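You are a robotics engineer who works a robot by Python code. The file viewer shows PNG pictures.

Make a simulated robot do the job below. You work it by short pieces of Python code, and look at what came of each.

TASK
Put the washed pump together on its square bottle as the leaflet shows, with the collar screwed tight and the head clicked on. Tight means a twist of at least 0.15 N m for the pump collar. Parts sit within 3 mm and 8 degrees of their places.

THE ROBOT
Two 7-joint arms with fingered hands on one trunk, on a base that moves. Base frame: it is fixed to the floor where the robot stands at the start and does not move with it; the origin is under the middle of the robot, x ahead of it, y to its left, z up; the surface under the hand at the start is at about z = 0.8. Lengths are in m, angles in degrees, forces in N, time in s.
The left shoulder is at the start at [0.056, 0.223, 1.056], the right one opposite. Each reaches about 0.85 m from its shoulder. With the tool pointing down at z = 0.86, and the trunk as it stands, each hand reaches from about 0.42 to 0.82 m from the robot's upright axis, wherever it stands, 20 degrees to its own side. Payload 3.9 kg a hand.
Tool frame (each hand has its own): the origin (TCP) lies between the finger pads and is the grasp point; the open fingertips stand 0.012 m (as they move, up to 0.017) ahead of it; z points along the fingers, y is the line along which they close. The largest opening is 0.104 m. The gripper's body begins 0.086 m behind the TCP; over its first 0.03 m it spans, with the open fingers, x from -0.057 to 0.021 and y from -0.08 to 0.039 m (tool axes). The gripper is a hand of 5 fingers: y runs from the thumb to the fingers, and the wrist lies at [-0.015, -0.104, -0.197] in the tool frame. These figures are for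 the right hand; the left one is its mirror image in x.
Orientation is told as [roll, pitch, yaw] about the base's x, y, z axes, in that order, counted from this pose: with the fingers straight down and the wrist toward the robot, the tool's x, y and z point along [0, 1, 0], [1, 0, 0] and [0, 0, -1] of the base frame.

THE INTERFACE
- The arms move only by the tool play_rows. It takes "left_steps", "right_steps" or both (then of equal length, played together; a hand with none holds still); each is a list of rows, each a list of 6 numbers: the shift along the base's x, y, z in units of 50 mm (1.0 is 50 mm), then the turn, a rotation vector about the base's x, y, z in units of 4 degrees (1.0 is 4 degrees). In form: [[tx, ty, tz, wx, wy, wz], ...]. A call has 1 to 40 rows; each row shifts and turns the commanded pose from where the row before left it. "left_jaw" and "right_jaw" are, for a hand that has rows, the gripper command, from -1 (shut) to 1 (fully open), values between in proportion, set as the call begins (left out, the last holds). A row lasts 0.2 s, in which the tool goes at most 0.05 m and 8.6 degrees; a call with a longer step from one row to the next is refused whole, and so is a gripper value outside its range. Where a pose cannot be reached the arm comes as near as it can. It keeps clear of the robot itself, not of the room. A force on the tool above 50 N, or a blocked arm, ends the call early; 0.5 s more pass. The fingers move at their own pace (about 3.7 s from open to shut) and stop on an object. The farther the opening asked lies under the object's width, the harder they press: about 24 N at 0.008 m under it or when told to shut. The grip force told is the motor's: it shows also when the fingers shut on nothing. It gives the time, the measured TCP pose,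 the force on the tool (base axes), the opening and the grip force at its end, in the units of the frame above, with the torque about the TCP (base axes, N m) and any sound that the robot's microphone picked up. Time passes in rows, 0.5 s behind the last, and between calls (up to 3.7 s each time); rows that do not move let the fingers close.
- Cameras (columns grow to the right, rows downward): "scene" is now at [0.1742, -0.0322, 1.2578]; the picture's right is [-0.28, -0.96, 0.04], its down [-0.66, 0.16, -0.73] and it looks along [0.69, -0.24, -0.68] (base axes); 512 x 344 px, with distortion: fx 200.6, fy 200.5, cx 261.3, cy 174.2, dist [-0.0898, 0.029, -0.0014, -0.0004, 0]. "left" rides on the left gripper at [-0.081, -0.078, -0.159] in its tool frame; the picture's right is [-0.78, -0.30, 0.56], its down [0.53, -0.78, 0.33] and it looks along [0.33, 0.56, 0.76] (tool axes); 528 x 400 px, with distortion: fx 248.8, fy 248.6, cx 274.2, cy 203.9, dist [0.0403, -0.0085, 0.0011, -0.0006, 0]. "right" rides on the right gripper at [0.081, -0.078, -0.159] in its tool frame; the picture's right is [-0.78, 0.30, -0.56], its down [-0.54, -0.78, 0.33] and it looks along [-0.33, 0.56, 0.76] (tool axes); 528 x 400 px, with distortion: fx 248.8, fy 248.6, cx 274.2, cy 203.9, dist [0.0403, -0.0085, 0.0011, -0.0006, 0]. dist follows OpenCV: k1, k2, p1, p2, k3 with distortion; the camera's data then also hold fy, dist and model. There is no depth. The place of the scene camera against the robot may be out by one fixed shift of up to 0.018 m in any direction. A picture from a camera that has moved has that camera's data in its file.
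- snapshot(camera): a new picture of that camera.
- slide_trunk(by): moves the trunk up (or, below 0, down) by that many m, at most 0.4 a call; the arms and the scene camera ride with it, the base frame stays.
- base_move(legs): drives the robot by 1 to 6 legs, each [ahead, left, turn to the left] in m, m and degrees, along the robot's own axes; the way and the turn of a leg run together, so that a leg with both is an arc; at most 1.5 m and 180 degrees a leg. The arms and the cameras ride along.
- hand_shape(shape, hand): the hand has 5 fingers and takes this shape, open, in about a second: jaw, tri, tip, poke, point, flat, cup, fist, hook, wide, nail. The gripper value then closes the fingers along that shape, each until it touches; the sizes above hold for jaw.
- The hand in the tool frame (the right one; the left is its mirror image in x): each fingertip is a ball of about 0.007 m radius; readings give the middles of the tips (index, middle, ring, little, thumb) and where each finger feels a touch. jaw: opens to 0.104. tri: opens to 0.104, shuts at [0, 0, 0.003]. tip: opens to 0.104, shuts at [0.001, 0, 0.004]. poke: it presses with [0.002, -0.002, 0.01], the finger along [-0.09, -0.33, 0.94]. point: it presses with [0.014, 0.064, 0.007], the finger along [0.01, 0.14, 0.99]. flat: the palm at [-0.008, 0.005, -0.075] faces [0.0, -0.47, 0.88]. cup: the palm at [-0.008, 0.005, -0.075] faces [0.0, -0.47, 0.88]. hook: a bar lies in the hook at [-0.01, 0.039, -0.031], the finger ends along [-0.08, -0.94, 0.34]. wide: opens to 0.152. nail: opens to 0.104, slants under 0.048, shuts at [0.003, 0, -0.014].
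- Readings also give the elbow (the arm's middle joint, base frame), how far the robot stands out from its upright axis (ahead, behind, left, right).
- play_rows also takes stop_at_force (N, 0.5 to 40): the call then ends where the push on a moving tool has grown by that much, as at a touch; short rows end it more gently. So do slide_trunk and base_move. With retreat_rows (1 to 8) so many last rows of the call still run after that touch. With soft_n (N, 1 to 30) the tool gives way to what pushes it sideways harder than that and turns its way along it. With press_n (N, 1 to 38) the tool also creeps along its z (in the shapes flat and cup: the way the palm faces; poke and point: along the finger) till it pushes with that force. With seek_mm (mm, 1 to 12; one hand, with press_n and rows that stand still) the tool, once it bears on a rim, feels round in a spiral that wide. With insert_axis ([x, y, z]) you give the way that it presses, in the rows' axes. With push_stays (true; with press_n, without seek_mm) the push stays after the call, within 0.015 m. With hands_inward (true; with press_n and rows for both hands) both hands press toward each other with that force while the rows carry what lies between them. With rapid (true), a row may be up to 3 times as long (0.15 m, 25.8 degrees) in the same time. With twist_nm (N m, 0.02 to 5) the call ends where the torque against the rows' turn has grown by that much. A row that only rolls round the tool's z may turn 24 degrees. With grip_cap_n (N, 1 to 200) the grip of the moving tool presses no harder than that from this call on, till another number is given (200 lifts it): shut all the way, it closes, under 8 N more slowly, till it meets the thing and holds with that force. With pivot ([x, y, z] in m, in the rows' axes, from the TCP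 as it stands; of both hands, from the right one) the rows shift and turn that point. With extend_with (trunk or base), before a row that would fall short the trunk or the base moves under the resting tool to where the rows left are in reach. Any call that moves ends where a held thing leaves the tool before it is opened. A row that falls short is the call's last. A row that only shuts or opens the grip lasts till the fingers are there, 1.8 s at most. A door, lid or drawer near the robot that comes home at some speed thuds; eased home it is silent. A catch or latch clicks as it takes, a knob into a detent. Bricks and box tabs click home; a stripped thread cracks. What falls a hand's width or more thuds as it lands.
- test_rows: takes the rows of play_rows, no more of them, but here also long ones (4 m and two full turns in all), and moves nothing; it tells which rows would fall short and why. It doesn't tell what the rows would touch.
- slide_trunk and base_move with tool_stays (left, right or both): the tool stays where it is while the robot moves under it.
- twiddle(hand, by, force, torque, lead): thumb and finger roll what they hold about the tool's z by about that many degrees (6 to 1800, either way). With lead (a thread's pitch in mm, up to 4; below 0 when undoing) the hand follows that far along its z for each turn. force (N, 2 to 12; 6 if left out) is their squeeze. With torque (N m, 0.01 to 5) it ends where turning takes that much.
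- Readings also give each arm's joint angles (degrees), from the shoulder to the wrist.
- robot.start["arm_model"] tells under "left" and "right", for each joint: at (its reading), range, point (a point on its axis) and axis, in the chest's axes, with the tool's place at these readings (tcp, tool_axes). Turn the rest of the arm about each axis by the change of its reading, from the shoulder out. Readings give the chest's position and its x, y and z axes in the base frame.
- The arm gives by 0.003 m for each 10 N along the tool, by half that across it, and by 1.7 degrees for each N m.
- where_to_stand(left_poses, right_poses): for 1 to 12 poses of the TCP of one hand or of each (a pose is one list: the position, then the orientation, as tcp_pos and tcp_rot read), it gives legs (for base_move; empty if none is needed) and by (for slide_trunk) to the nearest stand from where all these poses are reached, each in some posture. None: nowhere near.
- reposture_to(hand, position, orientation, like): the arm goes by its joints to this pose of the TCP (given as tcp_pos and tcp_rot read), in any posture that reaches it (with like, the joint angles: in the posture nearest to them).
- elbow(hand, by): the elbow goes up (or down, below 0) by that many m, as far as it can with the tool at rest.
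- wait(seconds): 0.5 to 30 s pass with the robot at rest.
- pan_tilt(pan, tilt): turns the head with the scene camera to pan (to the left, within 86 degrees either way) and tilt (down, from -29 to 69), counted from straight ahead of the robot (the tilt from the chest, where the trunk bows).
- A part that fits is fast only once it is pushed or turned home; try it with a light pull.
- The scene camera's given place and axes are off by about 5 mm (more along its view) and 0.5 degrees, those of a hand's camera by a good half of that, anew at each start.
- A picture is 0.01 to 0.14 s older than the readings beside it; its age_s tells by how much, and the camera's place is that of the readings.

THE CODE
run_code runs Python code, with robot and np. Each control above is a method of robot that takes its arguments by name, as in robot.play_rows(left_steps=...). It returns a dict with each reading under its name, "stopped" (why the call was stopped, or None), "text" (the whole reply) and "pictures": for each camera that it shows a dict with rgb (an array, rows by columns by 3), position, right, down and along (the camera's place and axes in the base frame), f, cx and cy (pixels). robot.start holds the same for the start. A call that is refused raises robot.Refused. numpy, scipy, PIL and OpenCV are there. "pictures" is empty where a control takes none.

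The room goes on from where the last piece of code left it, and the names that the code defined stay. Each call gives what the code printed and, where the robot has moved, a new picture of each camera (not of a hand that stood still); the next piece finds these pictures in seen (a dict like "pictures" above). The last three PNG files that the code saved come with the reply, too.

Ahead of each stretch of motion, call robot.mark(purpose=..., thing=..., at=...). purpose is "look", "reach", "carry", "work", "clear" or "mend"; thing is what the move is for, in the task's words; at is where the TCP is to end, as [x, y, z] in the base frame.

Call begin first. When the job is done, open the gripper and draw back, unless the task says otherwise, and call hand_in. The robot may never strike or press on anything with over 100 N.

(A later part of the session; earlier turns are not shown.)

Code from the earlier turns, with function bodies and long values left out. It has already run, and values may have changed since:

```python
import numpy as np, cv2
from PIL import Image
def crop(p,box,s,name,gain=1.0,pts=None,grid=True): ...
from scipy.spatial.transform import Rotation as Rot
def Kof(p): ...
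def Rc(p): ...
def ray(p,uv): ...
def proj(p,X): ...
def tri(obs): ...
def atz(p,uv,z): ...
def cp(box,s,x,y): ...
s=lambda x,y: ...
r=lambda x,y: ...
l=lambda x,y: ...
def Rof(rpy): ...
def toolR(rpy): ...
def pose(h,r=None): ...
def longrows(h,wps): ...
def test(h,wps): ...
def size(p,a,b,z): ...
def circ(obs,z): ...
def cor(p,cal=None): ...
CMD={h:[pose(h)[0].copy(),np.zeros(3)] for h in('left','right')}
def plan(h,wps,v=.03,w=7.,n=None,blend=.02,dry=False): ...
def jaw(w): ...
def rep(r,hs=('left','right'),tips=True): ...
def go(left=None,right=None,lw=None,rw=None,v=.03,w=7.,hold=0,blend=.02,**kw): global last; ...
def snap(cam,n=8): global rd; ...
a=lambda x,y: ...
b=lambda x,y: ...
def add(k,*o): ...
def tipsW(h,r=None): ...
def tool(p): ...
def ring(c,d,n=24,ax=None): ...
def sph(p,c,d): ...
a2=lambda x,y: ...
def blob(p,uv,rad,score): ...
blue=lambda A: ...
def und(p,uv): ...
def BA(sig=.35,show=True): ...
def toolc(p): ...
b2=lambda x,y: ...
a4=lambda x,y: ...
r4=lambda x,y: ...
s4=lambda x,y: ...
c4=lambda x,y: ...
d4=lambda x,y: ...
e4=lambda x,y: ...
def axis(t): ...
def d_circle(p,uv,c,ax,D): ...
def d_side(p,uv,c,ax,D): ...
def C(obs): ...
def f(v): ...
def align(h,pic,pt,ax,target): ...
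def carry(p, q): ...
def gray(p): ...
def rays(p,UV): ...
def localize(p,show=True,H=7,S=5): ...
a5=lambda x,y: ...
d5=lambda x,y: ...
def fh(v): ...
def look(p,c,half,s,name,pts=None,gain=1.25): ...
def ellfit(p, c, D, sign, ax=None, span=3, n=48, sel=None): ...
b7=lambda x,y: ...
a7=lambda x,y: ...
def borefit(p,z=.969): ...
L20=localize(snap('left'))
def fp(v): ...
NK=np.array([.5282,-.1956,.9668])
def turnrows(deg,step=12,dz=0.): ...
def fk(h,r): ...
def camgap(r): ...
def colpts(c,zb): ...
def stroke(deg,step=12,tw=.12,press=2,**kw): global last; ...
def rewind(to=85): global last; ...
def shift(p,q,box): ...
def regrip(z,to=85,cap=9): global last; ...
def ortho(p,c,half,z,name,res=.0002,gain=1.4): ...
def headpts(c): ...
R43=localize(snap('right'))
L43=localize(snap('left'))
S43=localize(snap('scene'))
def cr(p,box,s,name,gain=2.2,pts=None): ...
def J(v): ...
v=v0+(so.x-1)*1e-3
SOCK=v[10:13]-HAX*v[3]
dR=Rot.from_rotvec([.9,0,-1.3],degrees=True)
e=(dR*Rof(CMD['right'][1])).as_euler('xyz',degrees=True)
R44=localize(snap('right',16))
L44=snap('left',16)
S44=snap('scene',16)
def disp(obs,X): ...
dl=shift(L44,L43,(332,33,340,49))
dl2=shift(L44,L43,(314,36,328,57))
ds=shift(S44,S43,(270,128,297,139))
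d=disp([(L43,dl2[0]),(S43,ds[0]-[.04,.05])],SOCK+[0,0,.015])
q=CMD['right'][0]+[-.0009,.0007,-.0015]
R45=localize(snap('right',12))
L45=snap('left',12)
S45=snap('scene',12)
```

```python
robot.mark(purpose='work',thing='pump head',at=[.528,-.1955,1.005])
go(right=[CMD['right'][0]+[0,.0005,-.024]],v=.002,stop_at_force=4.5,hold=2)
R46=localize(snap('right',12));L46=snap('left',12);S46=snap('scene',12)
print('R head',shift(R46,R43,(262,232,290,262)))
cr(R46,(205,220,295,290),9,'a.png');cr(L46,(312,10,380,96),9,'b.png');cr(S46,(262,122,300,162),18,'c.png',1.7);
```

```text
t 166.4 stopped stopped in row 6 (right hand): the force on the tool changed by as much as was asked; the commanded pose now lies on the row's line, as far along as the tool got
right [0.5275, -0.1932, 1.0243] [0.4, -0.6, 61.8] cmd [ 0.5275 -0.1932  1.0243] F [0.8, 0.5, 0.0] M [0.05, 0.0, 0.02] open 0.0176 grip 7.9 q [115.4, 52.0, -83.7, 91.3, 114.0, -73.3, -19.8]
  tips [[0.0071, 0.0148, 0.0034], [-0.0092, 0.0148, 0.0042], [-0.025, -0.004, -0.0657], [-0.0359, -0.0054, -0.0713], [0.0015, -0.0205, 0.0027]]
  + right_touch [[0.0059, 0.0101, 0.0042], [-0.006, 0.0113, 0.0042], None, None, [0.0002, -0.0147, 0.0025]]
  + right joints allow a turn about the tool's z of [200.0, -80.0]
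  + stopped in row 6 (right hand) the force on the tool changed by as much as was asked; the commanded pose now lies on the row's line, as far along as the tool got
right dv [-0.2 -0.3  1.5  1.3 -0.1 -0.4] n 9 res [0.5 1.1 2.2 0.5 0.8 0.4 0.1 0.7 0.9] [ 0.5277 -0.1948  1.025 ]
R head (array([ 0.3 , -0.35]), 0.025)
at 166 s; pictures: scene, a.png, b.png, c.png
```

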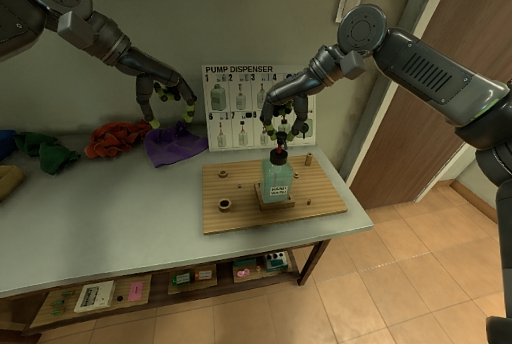

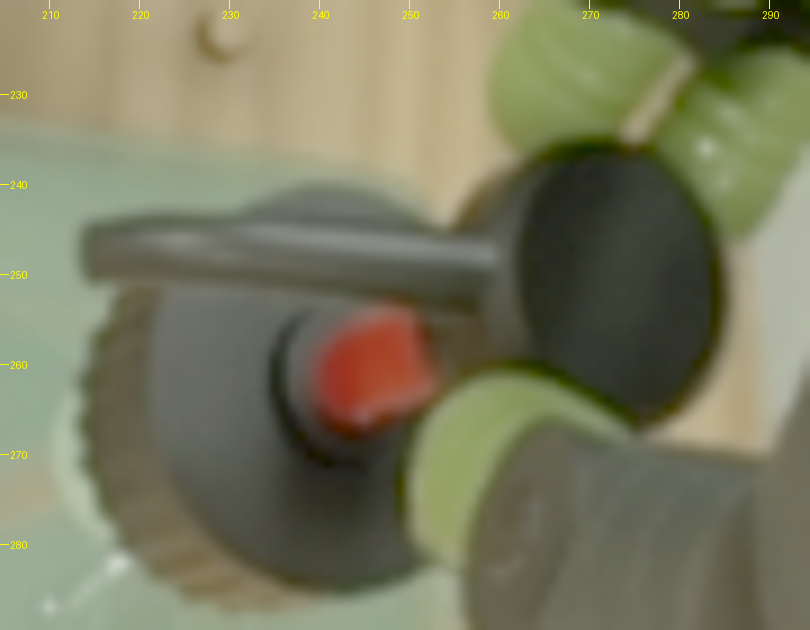

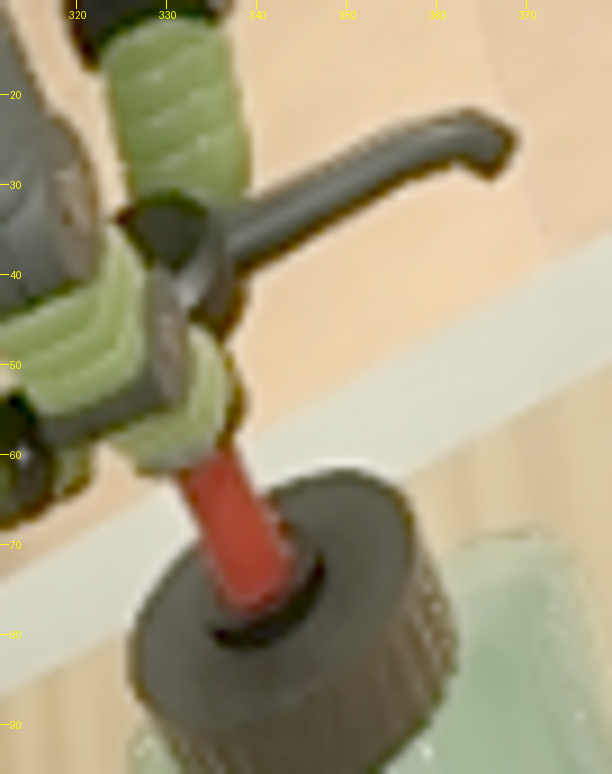

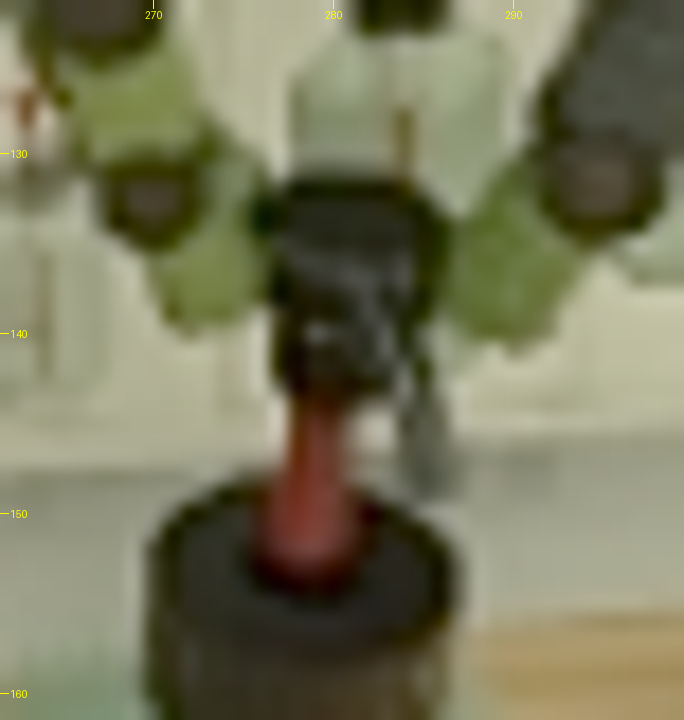

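```python
last=robot.play_rows(right_steps=[[0]*6]*2+[[0,0,-.04,0,0,0]]*14,right_jaw=-1,grip_cap_n=20,stop_at_force=20)
CMD['right'][0]=pose('right')[0];rep(last,['right'])
R47=localize(snap('right',12));L47=snap('left',12);S47=snap('scene',12)
print('R head',shift(R47,R43,(262,232,290,262)))
cr(R47,(205,220,295,290),9,'a.png');cr(L47,(312,16,384,102),9,'b.png');cr(S47,(262,124,300,164),18,'c.png',1.7);
```

```text
t 169.7 stopped stopped in row 14 (right hand): the force on the tool changed by as much as was asked; the commanded pose now lies on the row's line, as far along as the tool got
right [0.5285, -0.1924, 1.0172] [0.2, -1.3, 61.8] cmd [ 0.5285 -0.1924  1.0172] F [-0.1, -0.5, 4.3] M [-0.03, -0.01, 0.01] open 0.0163 grip 19.7 q [114.0, 52.7, -83.0, 92.5, 113.0, -72.1, -19.7]
  tips [[0.0096, 0.0132, 0.0038], [-0.0089, 0.0143, 0.0046], [-0.025, -0.004, -0.0657], [-0.0359, -0.0054, -0.0713], [0.0008, -0.0192, 0.0022]]
  + right_touch [[0.0073, 0.0095, 0.0045], [-0.0071, 0.01, 0.0041], None, None, [0.0011, -0.0142, 0.0019]]
  + right joints allow a turn about the tool's z of [200.0, -80.0]
  + heard snap
  + stopped in row 14 (right hand) the force on the tool changed by as much as was asked; the commanded pose now lies on the row's line, as far along as the tool got
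right dv [ 0.6 -1.1  0.6  0.3 -0.7  0.9] n 7 res [0.6 0.7 0.8 0.7 0.2 0.4 1.2] [ 0.5281 -0.1949  1.0187]
R head (array([ 1.39, -0.46]), 0.033)
at 170 s; pictures: scene, right, a.png, b.png, c.png
```

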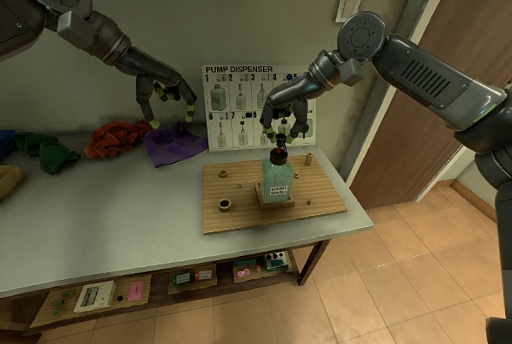

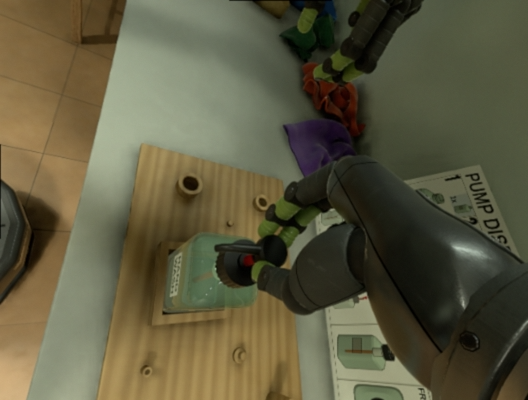

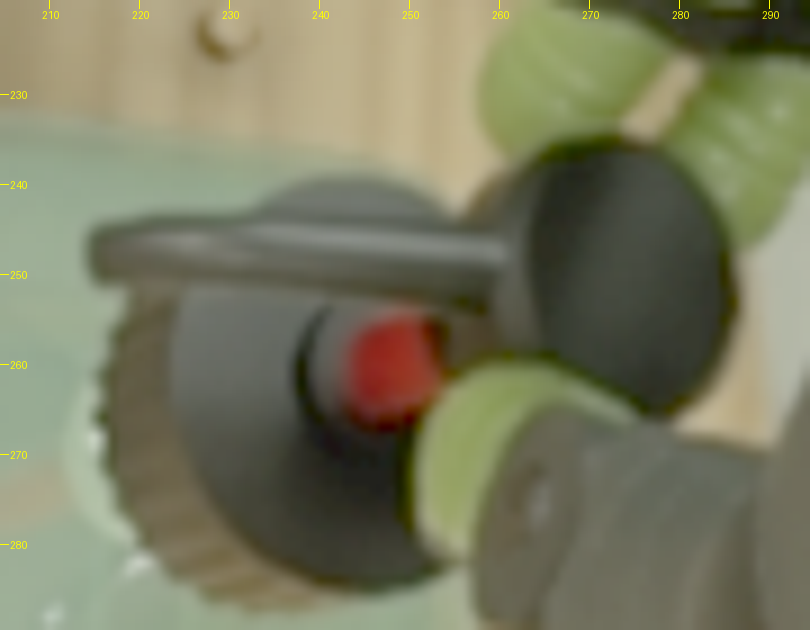

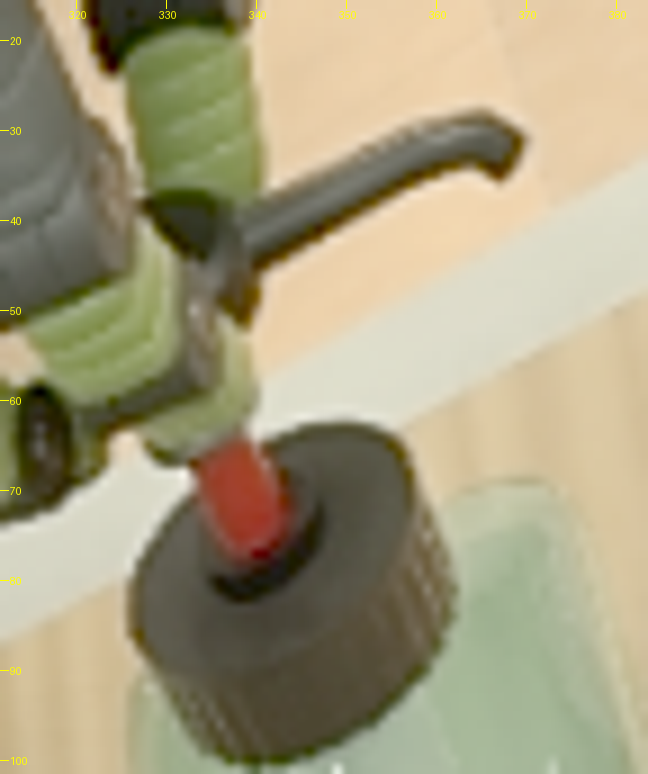

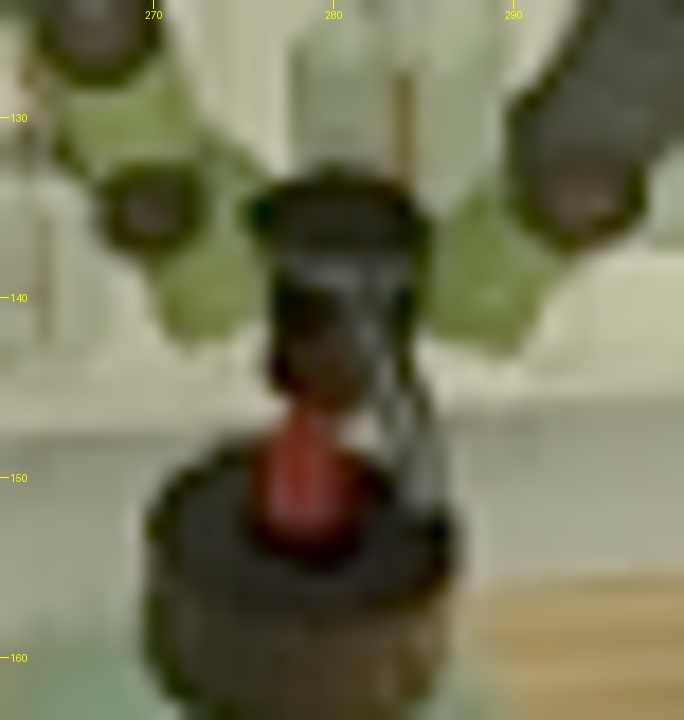

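```python
go(right=[CMD['right'][0]+[0,0,.007]],v=.004,rw=0,grip_cap_n=9,hold=2)
z0=CMD['right'][0][2]
go(right=[CMD['right'][0]+[0,0,.0105]],v=.0012,stop_at_force=1.8,hold=2)
R48=localize(snap('right',12));L48=snap('left',12);S48=snap('scene',12)
print('R head',shift(R48,R43,(262,232,290,262)),'collar',shift(L48,L43,(325,75,365,103)))
cr(R48,(205,220,295,290),9,'a.png');cr(L48,(312,6,384,102),9,'b.png');cr(S48,(262,122,300,164),18,'c.png',1.7);
```

```text
t 170.8 stopped None
right [0.5285, -0.1929, 1.022] [0.5, -0.7, 61.8] cmd [ 0.5285 -0.1924  1.0242] F [0.7, -0.2, 0.1] M [-0.02, 0.0, 0.0] open 0.0176 grip 6.5 q [114.5, 52.1, -82.8, 91.5, 113.4, -73.4, -19.6]
  tips [[0.0096, 0.0132, 0.0038], [-0.0089, 0.0143, 0.0046], [-0.0256, -0.0047, -0.0656], [-0.0371, -0.005, -0.0707], [-0.0009, -0.0199, 0.003]]
  + left_mean force [0.35, 0.14, 0.08]
  + right_mean force [0.31, -0.01, 0.12]
  + right_touch [[0.006, 0.0087, 0.0046], [-0.0054, 0.011, 0.0041], None, None, [-0.0009, -0.0154, 0.0031]]
  + right joints allow a turn about the tool's z of [200.0, -80.0]
t 172.8 stopped stopped in row 7 (right hand): the force on the tool changed by as much as was asked; the commanded pose now lies on the row's line, as far along as the tool got
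right [0.5283, -0.1933, 1.026] [0.5, -0.8, 61.7] cmd [ 0.5283 -0.1933  1.026 ] F [-0.4, 0.0, -0.5] M [0.03, 0.01, 0.01] open 0.0178 grip 8.2 q [114.7, 51.9, -82.4, 91.1, 113.5, -73.9, -19.5]
  tips [[0.0096, 0.0132, 0.0038], [-0.0089, 0.0143, 0.0046], [-0.0256, -0.0047, -0.0656], [-0.0371, -0.005, -0.0707], [0.0009, -0.02, 0.003]]
  + right_touch [[0.0059, 0.0092, 0.0045], [-0.0061, 0.0109, 0.004], None, None, [0.0001, -0.0134, 0.0033]]
  + right joints allow a turn about the tool's z of [190.0, -80.0]
  + stopped in row 7 (right hand) the force on the tool changed by as much as was asked; the commanded pose now lies on the row's line, as far along as the tool got
right dv [ 0.  -0.8  0.5  0.3 -0.1  0. ] n 8 res [0.2 1.1 1.1 0.3 0.2 0.7 0.8 0.8] [ 0.5285 -0.195   1.0269]
R head (array([ 0.5 , -0.31]), 0.009) collar (array([-0.03,  0.19]), 0.006)
at 173 s; pictures: scene, right, a.png, b.png, c.png
```

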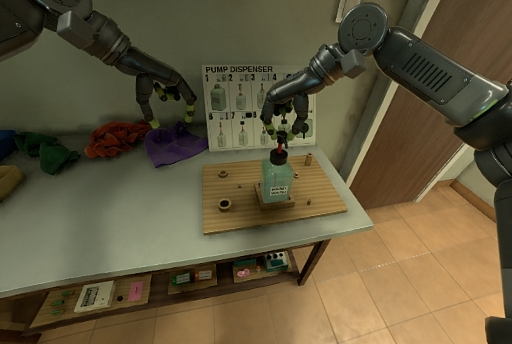

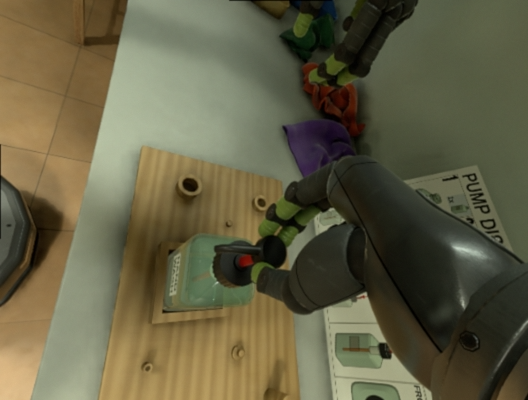

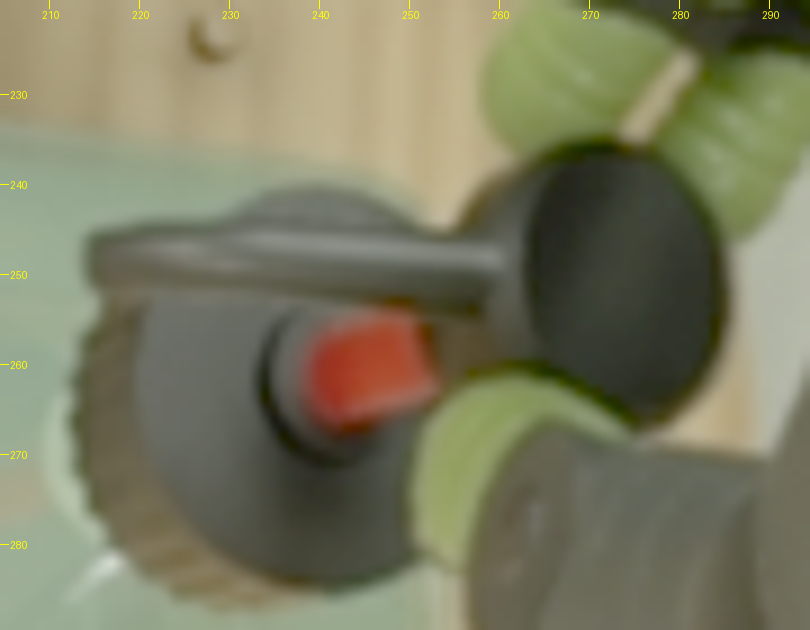

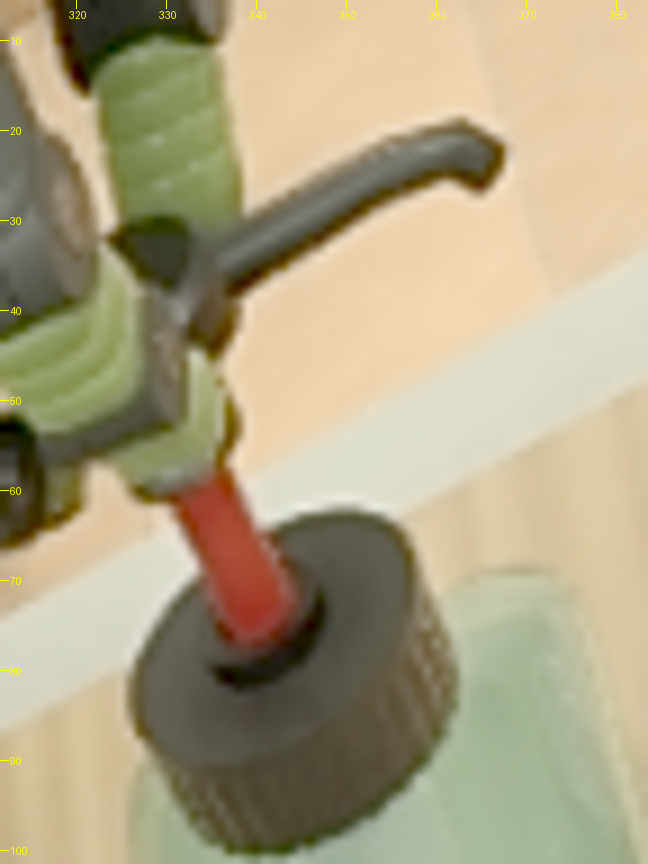

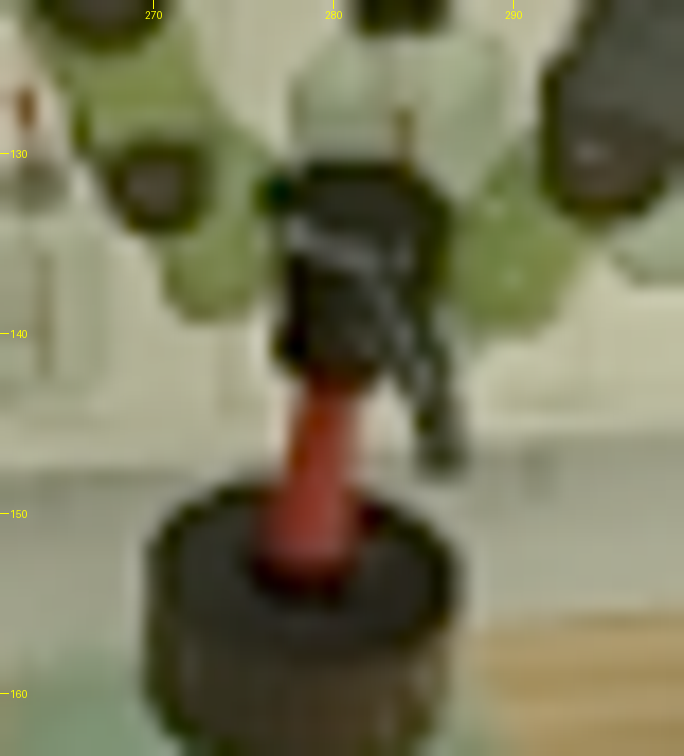

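```python
go(right=[CMD['right'][0]+[-.0003,0,-.005]],v=.004)
robot.mark(purpose='clear',thing='pump head',at=[.56,-.36,1.07])
go(right=[],rw=.05,hold=1)
p0,e0=CMD['right']
go(right=[([p0[0],p0[1],1.065],e0),([.56,-.36,1.07],[0,0,45])],rw=.08,blend=.018)
R49=localize(snap('right',12));L49=localize(snap('left',12));S49=localize(snap('scene',12))
pts=np.vstack([ring([*NK[:2],1.0215],.0256),ring([*NK[:2],.9995],.015),colpts(NK,.9525)[:48]])
r49=look(R49,[.52,-.196,.995],50,10,'a.png',pts,1.5);l49=look(L49,[.52,-.196,.995],48,10,'b.png',pts,1.5);s49=look(S49,[.528,-.196,.93],48,10,'c.png',None,1.4)
```

```text
t 173.9 stopped None
right [0.5271, -0.1929, 1.0204] [0.5, -0.8, 61.7] cmd [ 0.528  -0.1933  1.021 ] F [-0.7, -0.1, 0.5] M [-0.04, -0.01, -0.05] open 0.0185 grip 6.9 q [114.2, 52.2, -82.5, 91.8, 113.2, -73.4, -19.4]
  tips [[0.0092, 0.0141, 0.0042], [-0.0089, 0.0143, 0.0046], [-0.0256, -0.0047, -0.0656], [-0.0371, -0.005, -0.0707], [0.0009, -0.02, 0.003]]
  + right_touch [[0.0058, 0.0086, 0.0042], [-0.0057, 0.0096, 0.0043], None, None, [0.0, -0.0154, 0.0034]]
  + right joints allow a turn about the tool's z of [200.0, -80.0]
t 176.0 stopped None
right [0.5269, -0.1928, 1.0203] [0.5, -0.7, 61.7] cmd [ 0.528  -0.1933  1.021 ] F [0.7, 0.2, -0.4] M [-0.02, -0.03, 0.02] open 0.0491 grip 0.2 q [114.2, 52.3, -82.5, 91.9, 113.2, -73.3, -19.3]
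  tips [[0.0092, 0.0322, 0.0043], [-0.0087, 0.0324, 0.0044], [-0.0258, -0.0063, -0.0561], [-0.0374, -0.0086, -0.0627], [-0.0007, -0.0332, 0.0028]]
  + left_mean force [-0.01, 0.04, -0.16]
  + right_mean force [-0.07, 0.12, -0.05]
  + right joints allow a turn about the tool's z of [200.0, -80.0]
t 178.2 stopped None
right [0.5604, -0.3615, 1.0705] [0.4, -0.1, 45.3] cmd [ 0.56 -0.36  1.07] F [-0.1, 0.1, 0.2] M [0.01, -0.03, -0.04] open 0.0828 grip 0.1 q [119.7, 58.3, -81.9, 71.1, 110.7, -85.2, -27.1]
  tips [[0.0088, 0.0467, 0.0038], [-0.0092, 0.0465, 0.0043], [-0.024, -0.0068, -0.0549], [-0.0374, -0.0086, -0.0627], [-0.0001, -0.0481, 0.0029]]
  + right joints allow a turn about the tool's z of [160.0, -50.0]
right dv [-0.3  0.   0.6  0.3 -0.3  0.4] n 4 res [0.4 0.2 1.6 0.9] [ 0.5602 -0.3618  1.0707]
left dv [-0.2  0.3  0.7 -0.5  0.5  0. ] n 3 res [1.2 0.5 0.1] [0.5983 0.032  1.0498]
scene dv [ 0.1 -0.1  0.2 -0.1 -0.4 -0.2] n 1 res [0.1]
at 178 s; pictures: scene, right, a.png, b.png, c.png
```

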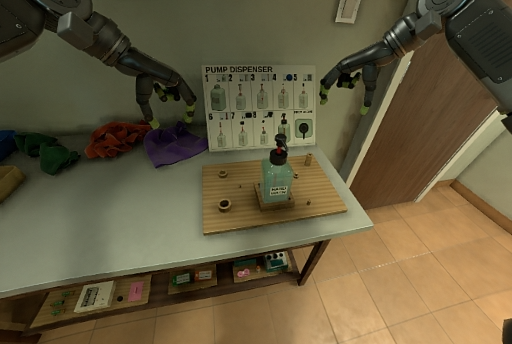

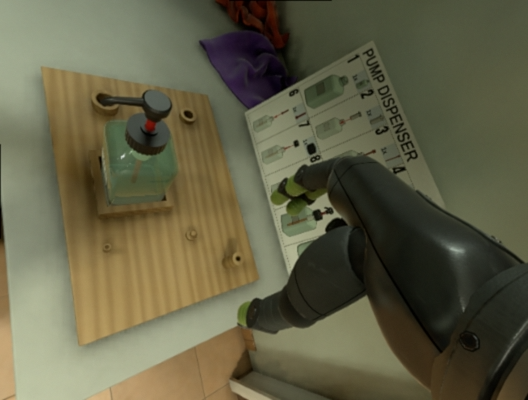

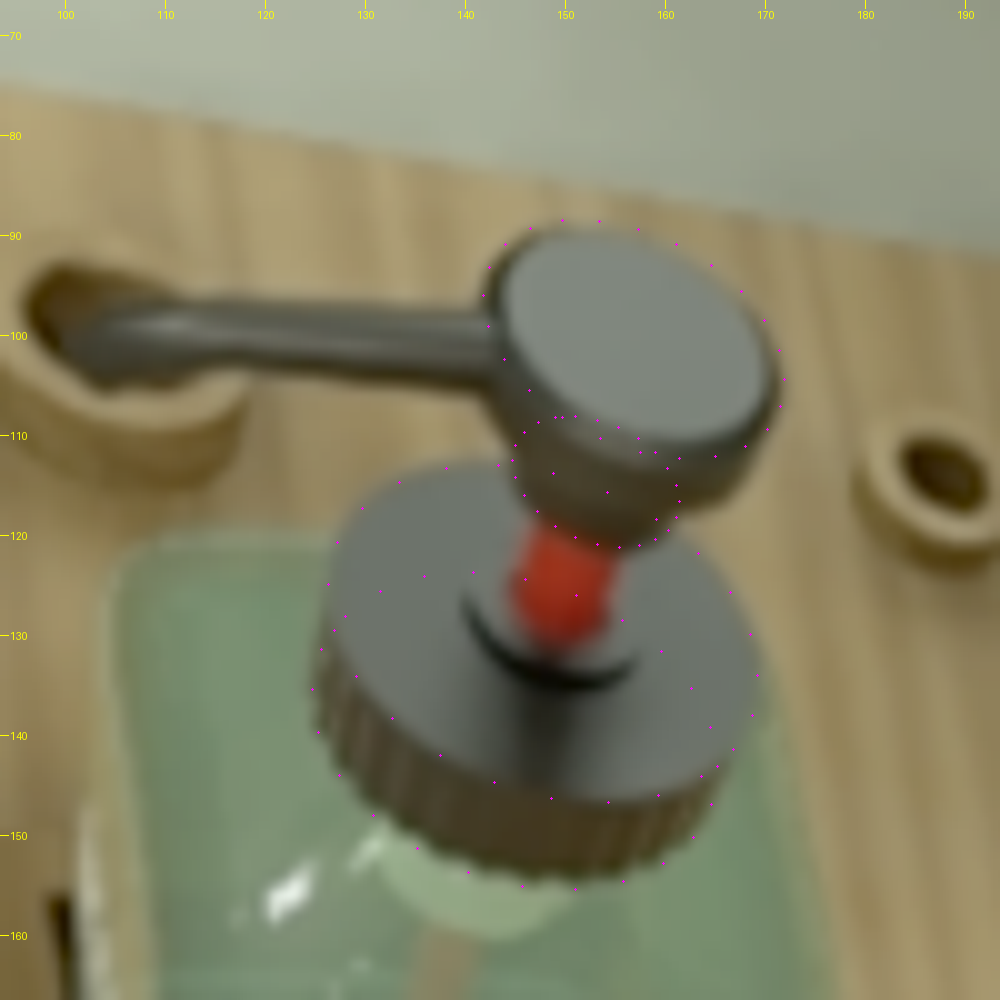

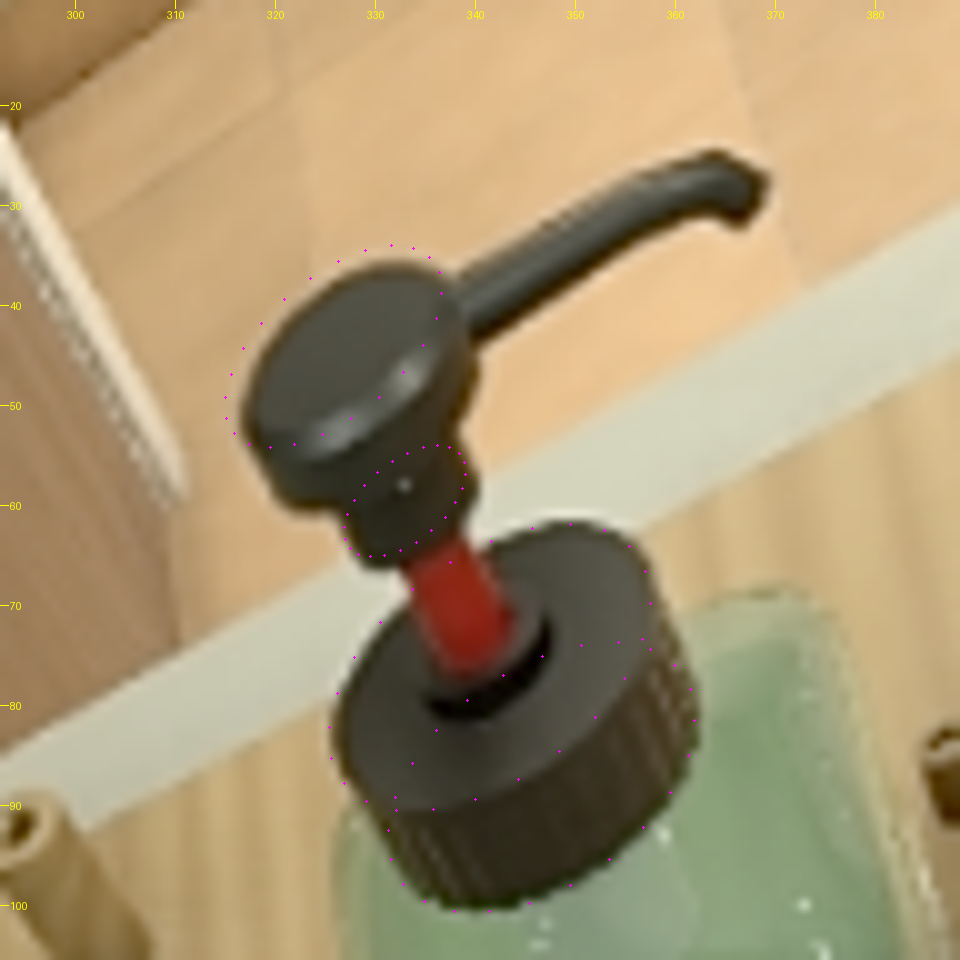

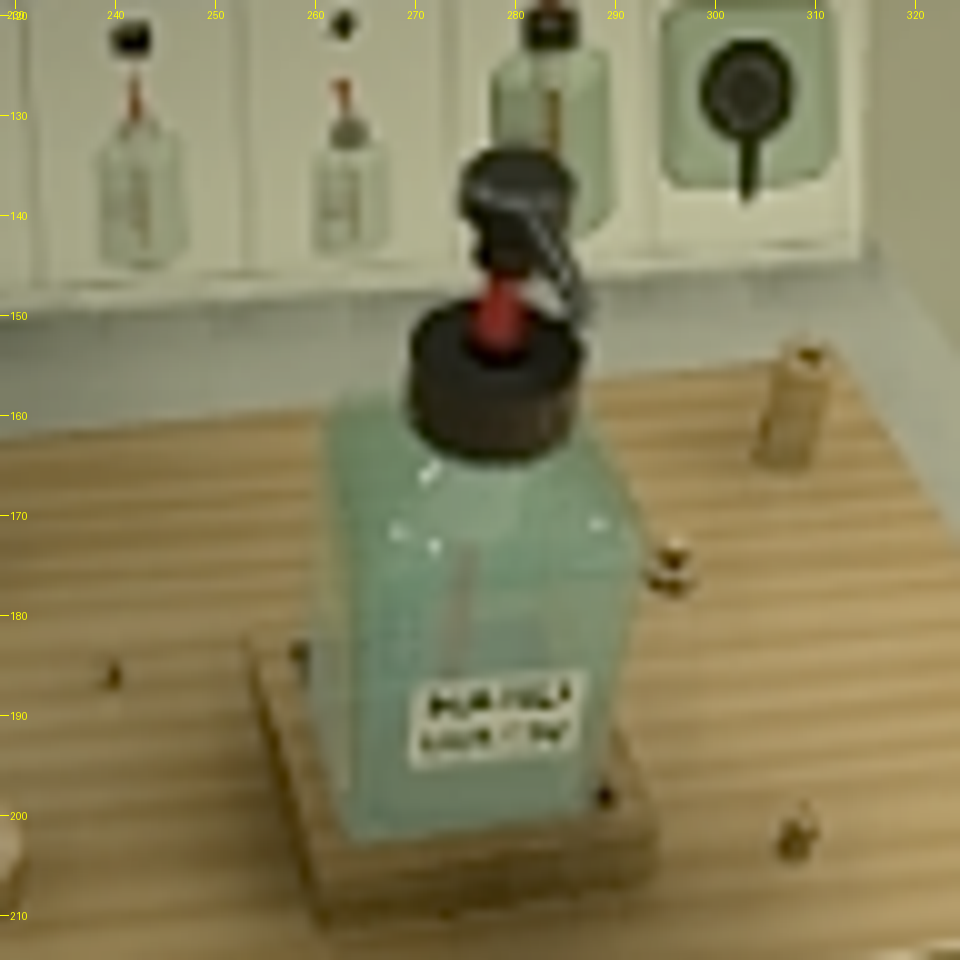

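```python
ht_,e1=tri(C([r49(634,337),l49(346,342)]));nz,e2=tri(C([r49(88,362),l49(750,200)]));print(ht_,e1,nz,e2)
print('nozzle yaw',np.degrees(np.arctan2(*(ht_-nz)[[1,0]])))
ortho(R49,[.52,-.196],.055,1.017,'a.png');ortho(R49,[.528,-.196],.07,.84,'b.png')
ims=[Image.open(n) for n in('a.png','b.png')];W_=Image.new('RGB',(ims[0].width+ims[1].width,ims[1].height));W_.paste(ims[0],(0,0));W_.paste(ims[1],(ims[0].width,0));W_.save('a.png')
crop(L20,(160,10,280,125),7,'c.png',1.4,grid=False)
```

```text
[ 0.5272 -0.1954  1.0213] [[-0.8, 0.0], [-0.6, 0.2]] [ 0.4859 -0.1936  1.0096] [[-0.4, -0.0], [-0.3, 0.1]]
nozzle yaw -2.4292476144843547
at 178 s; pictures: b.png, a.png, c.png
```

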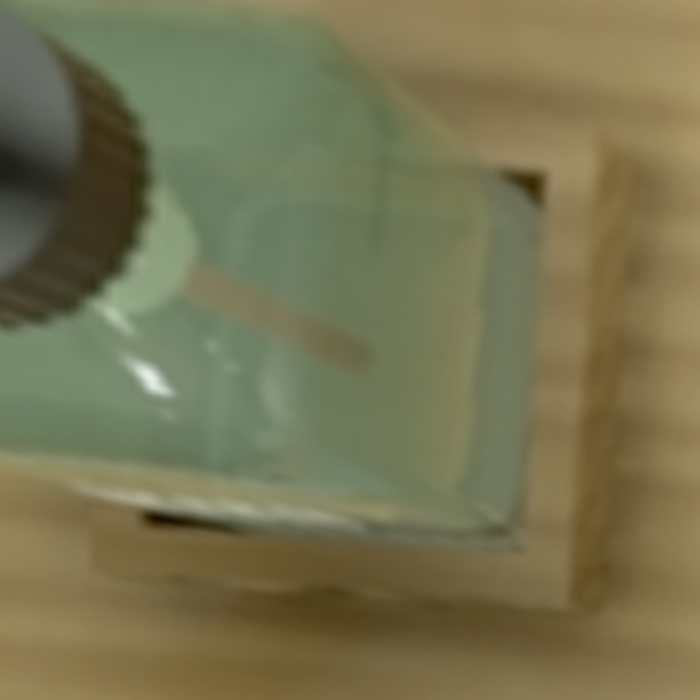

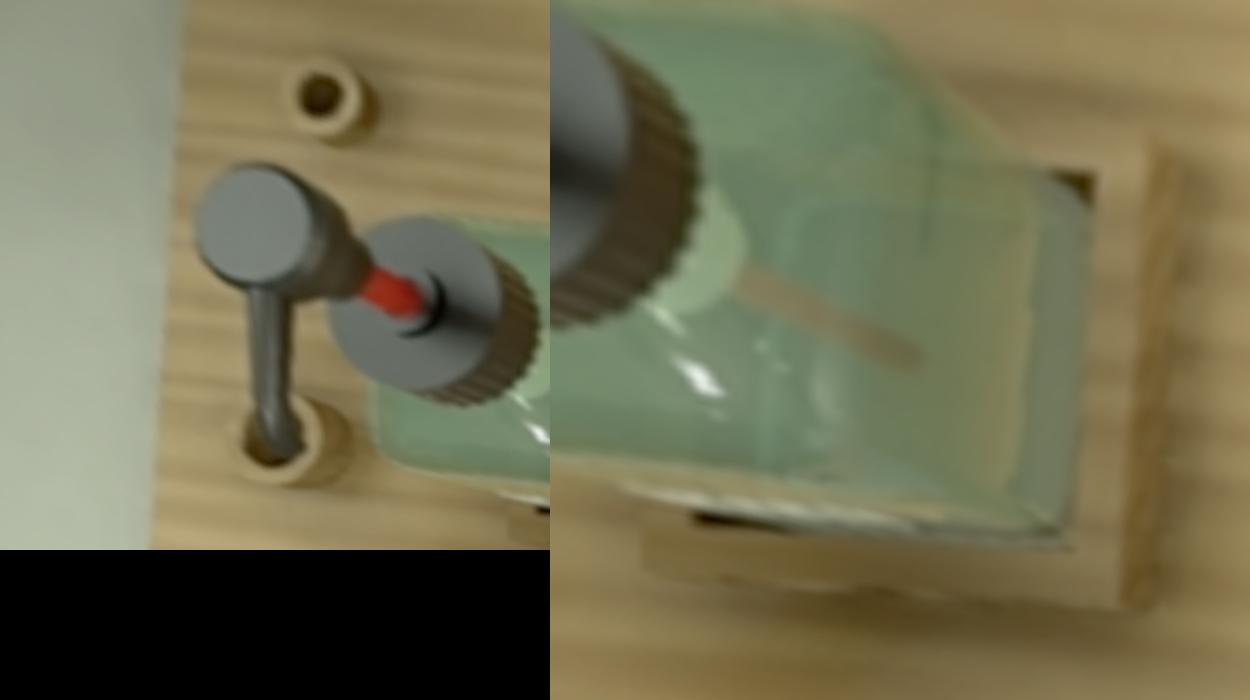

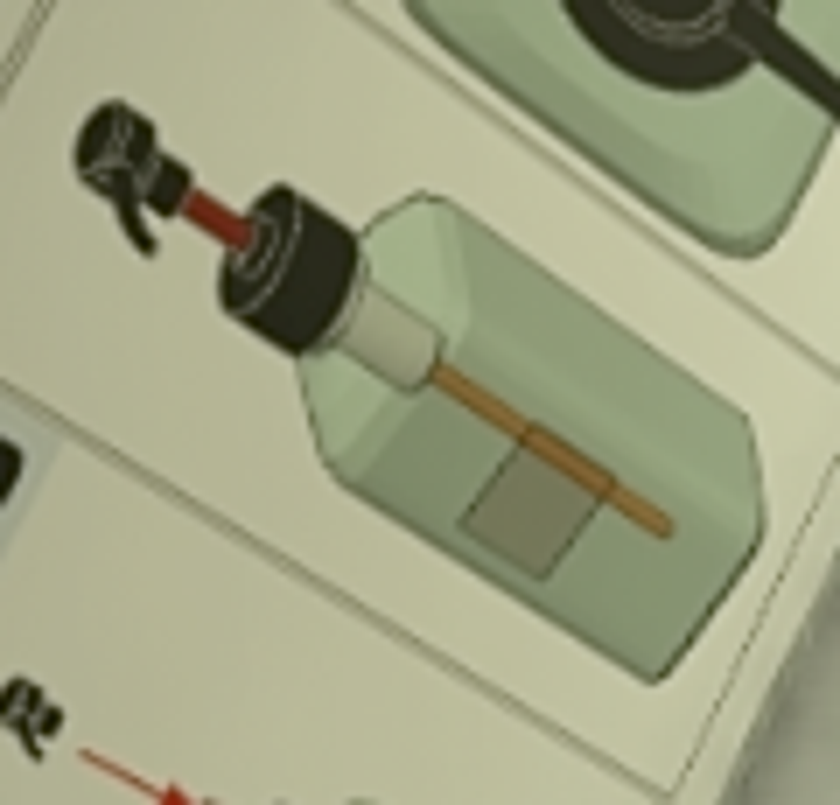

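Request:
hand_in()

```text
Handed in.
```

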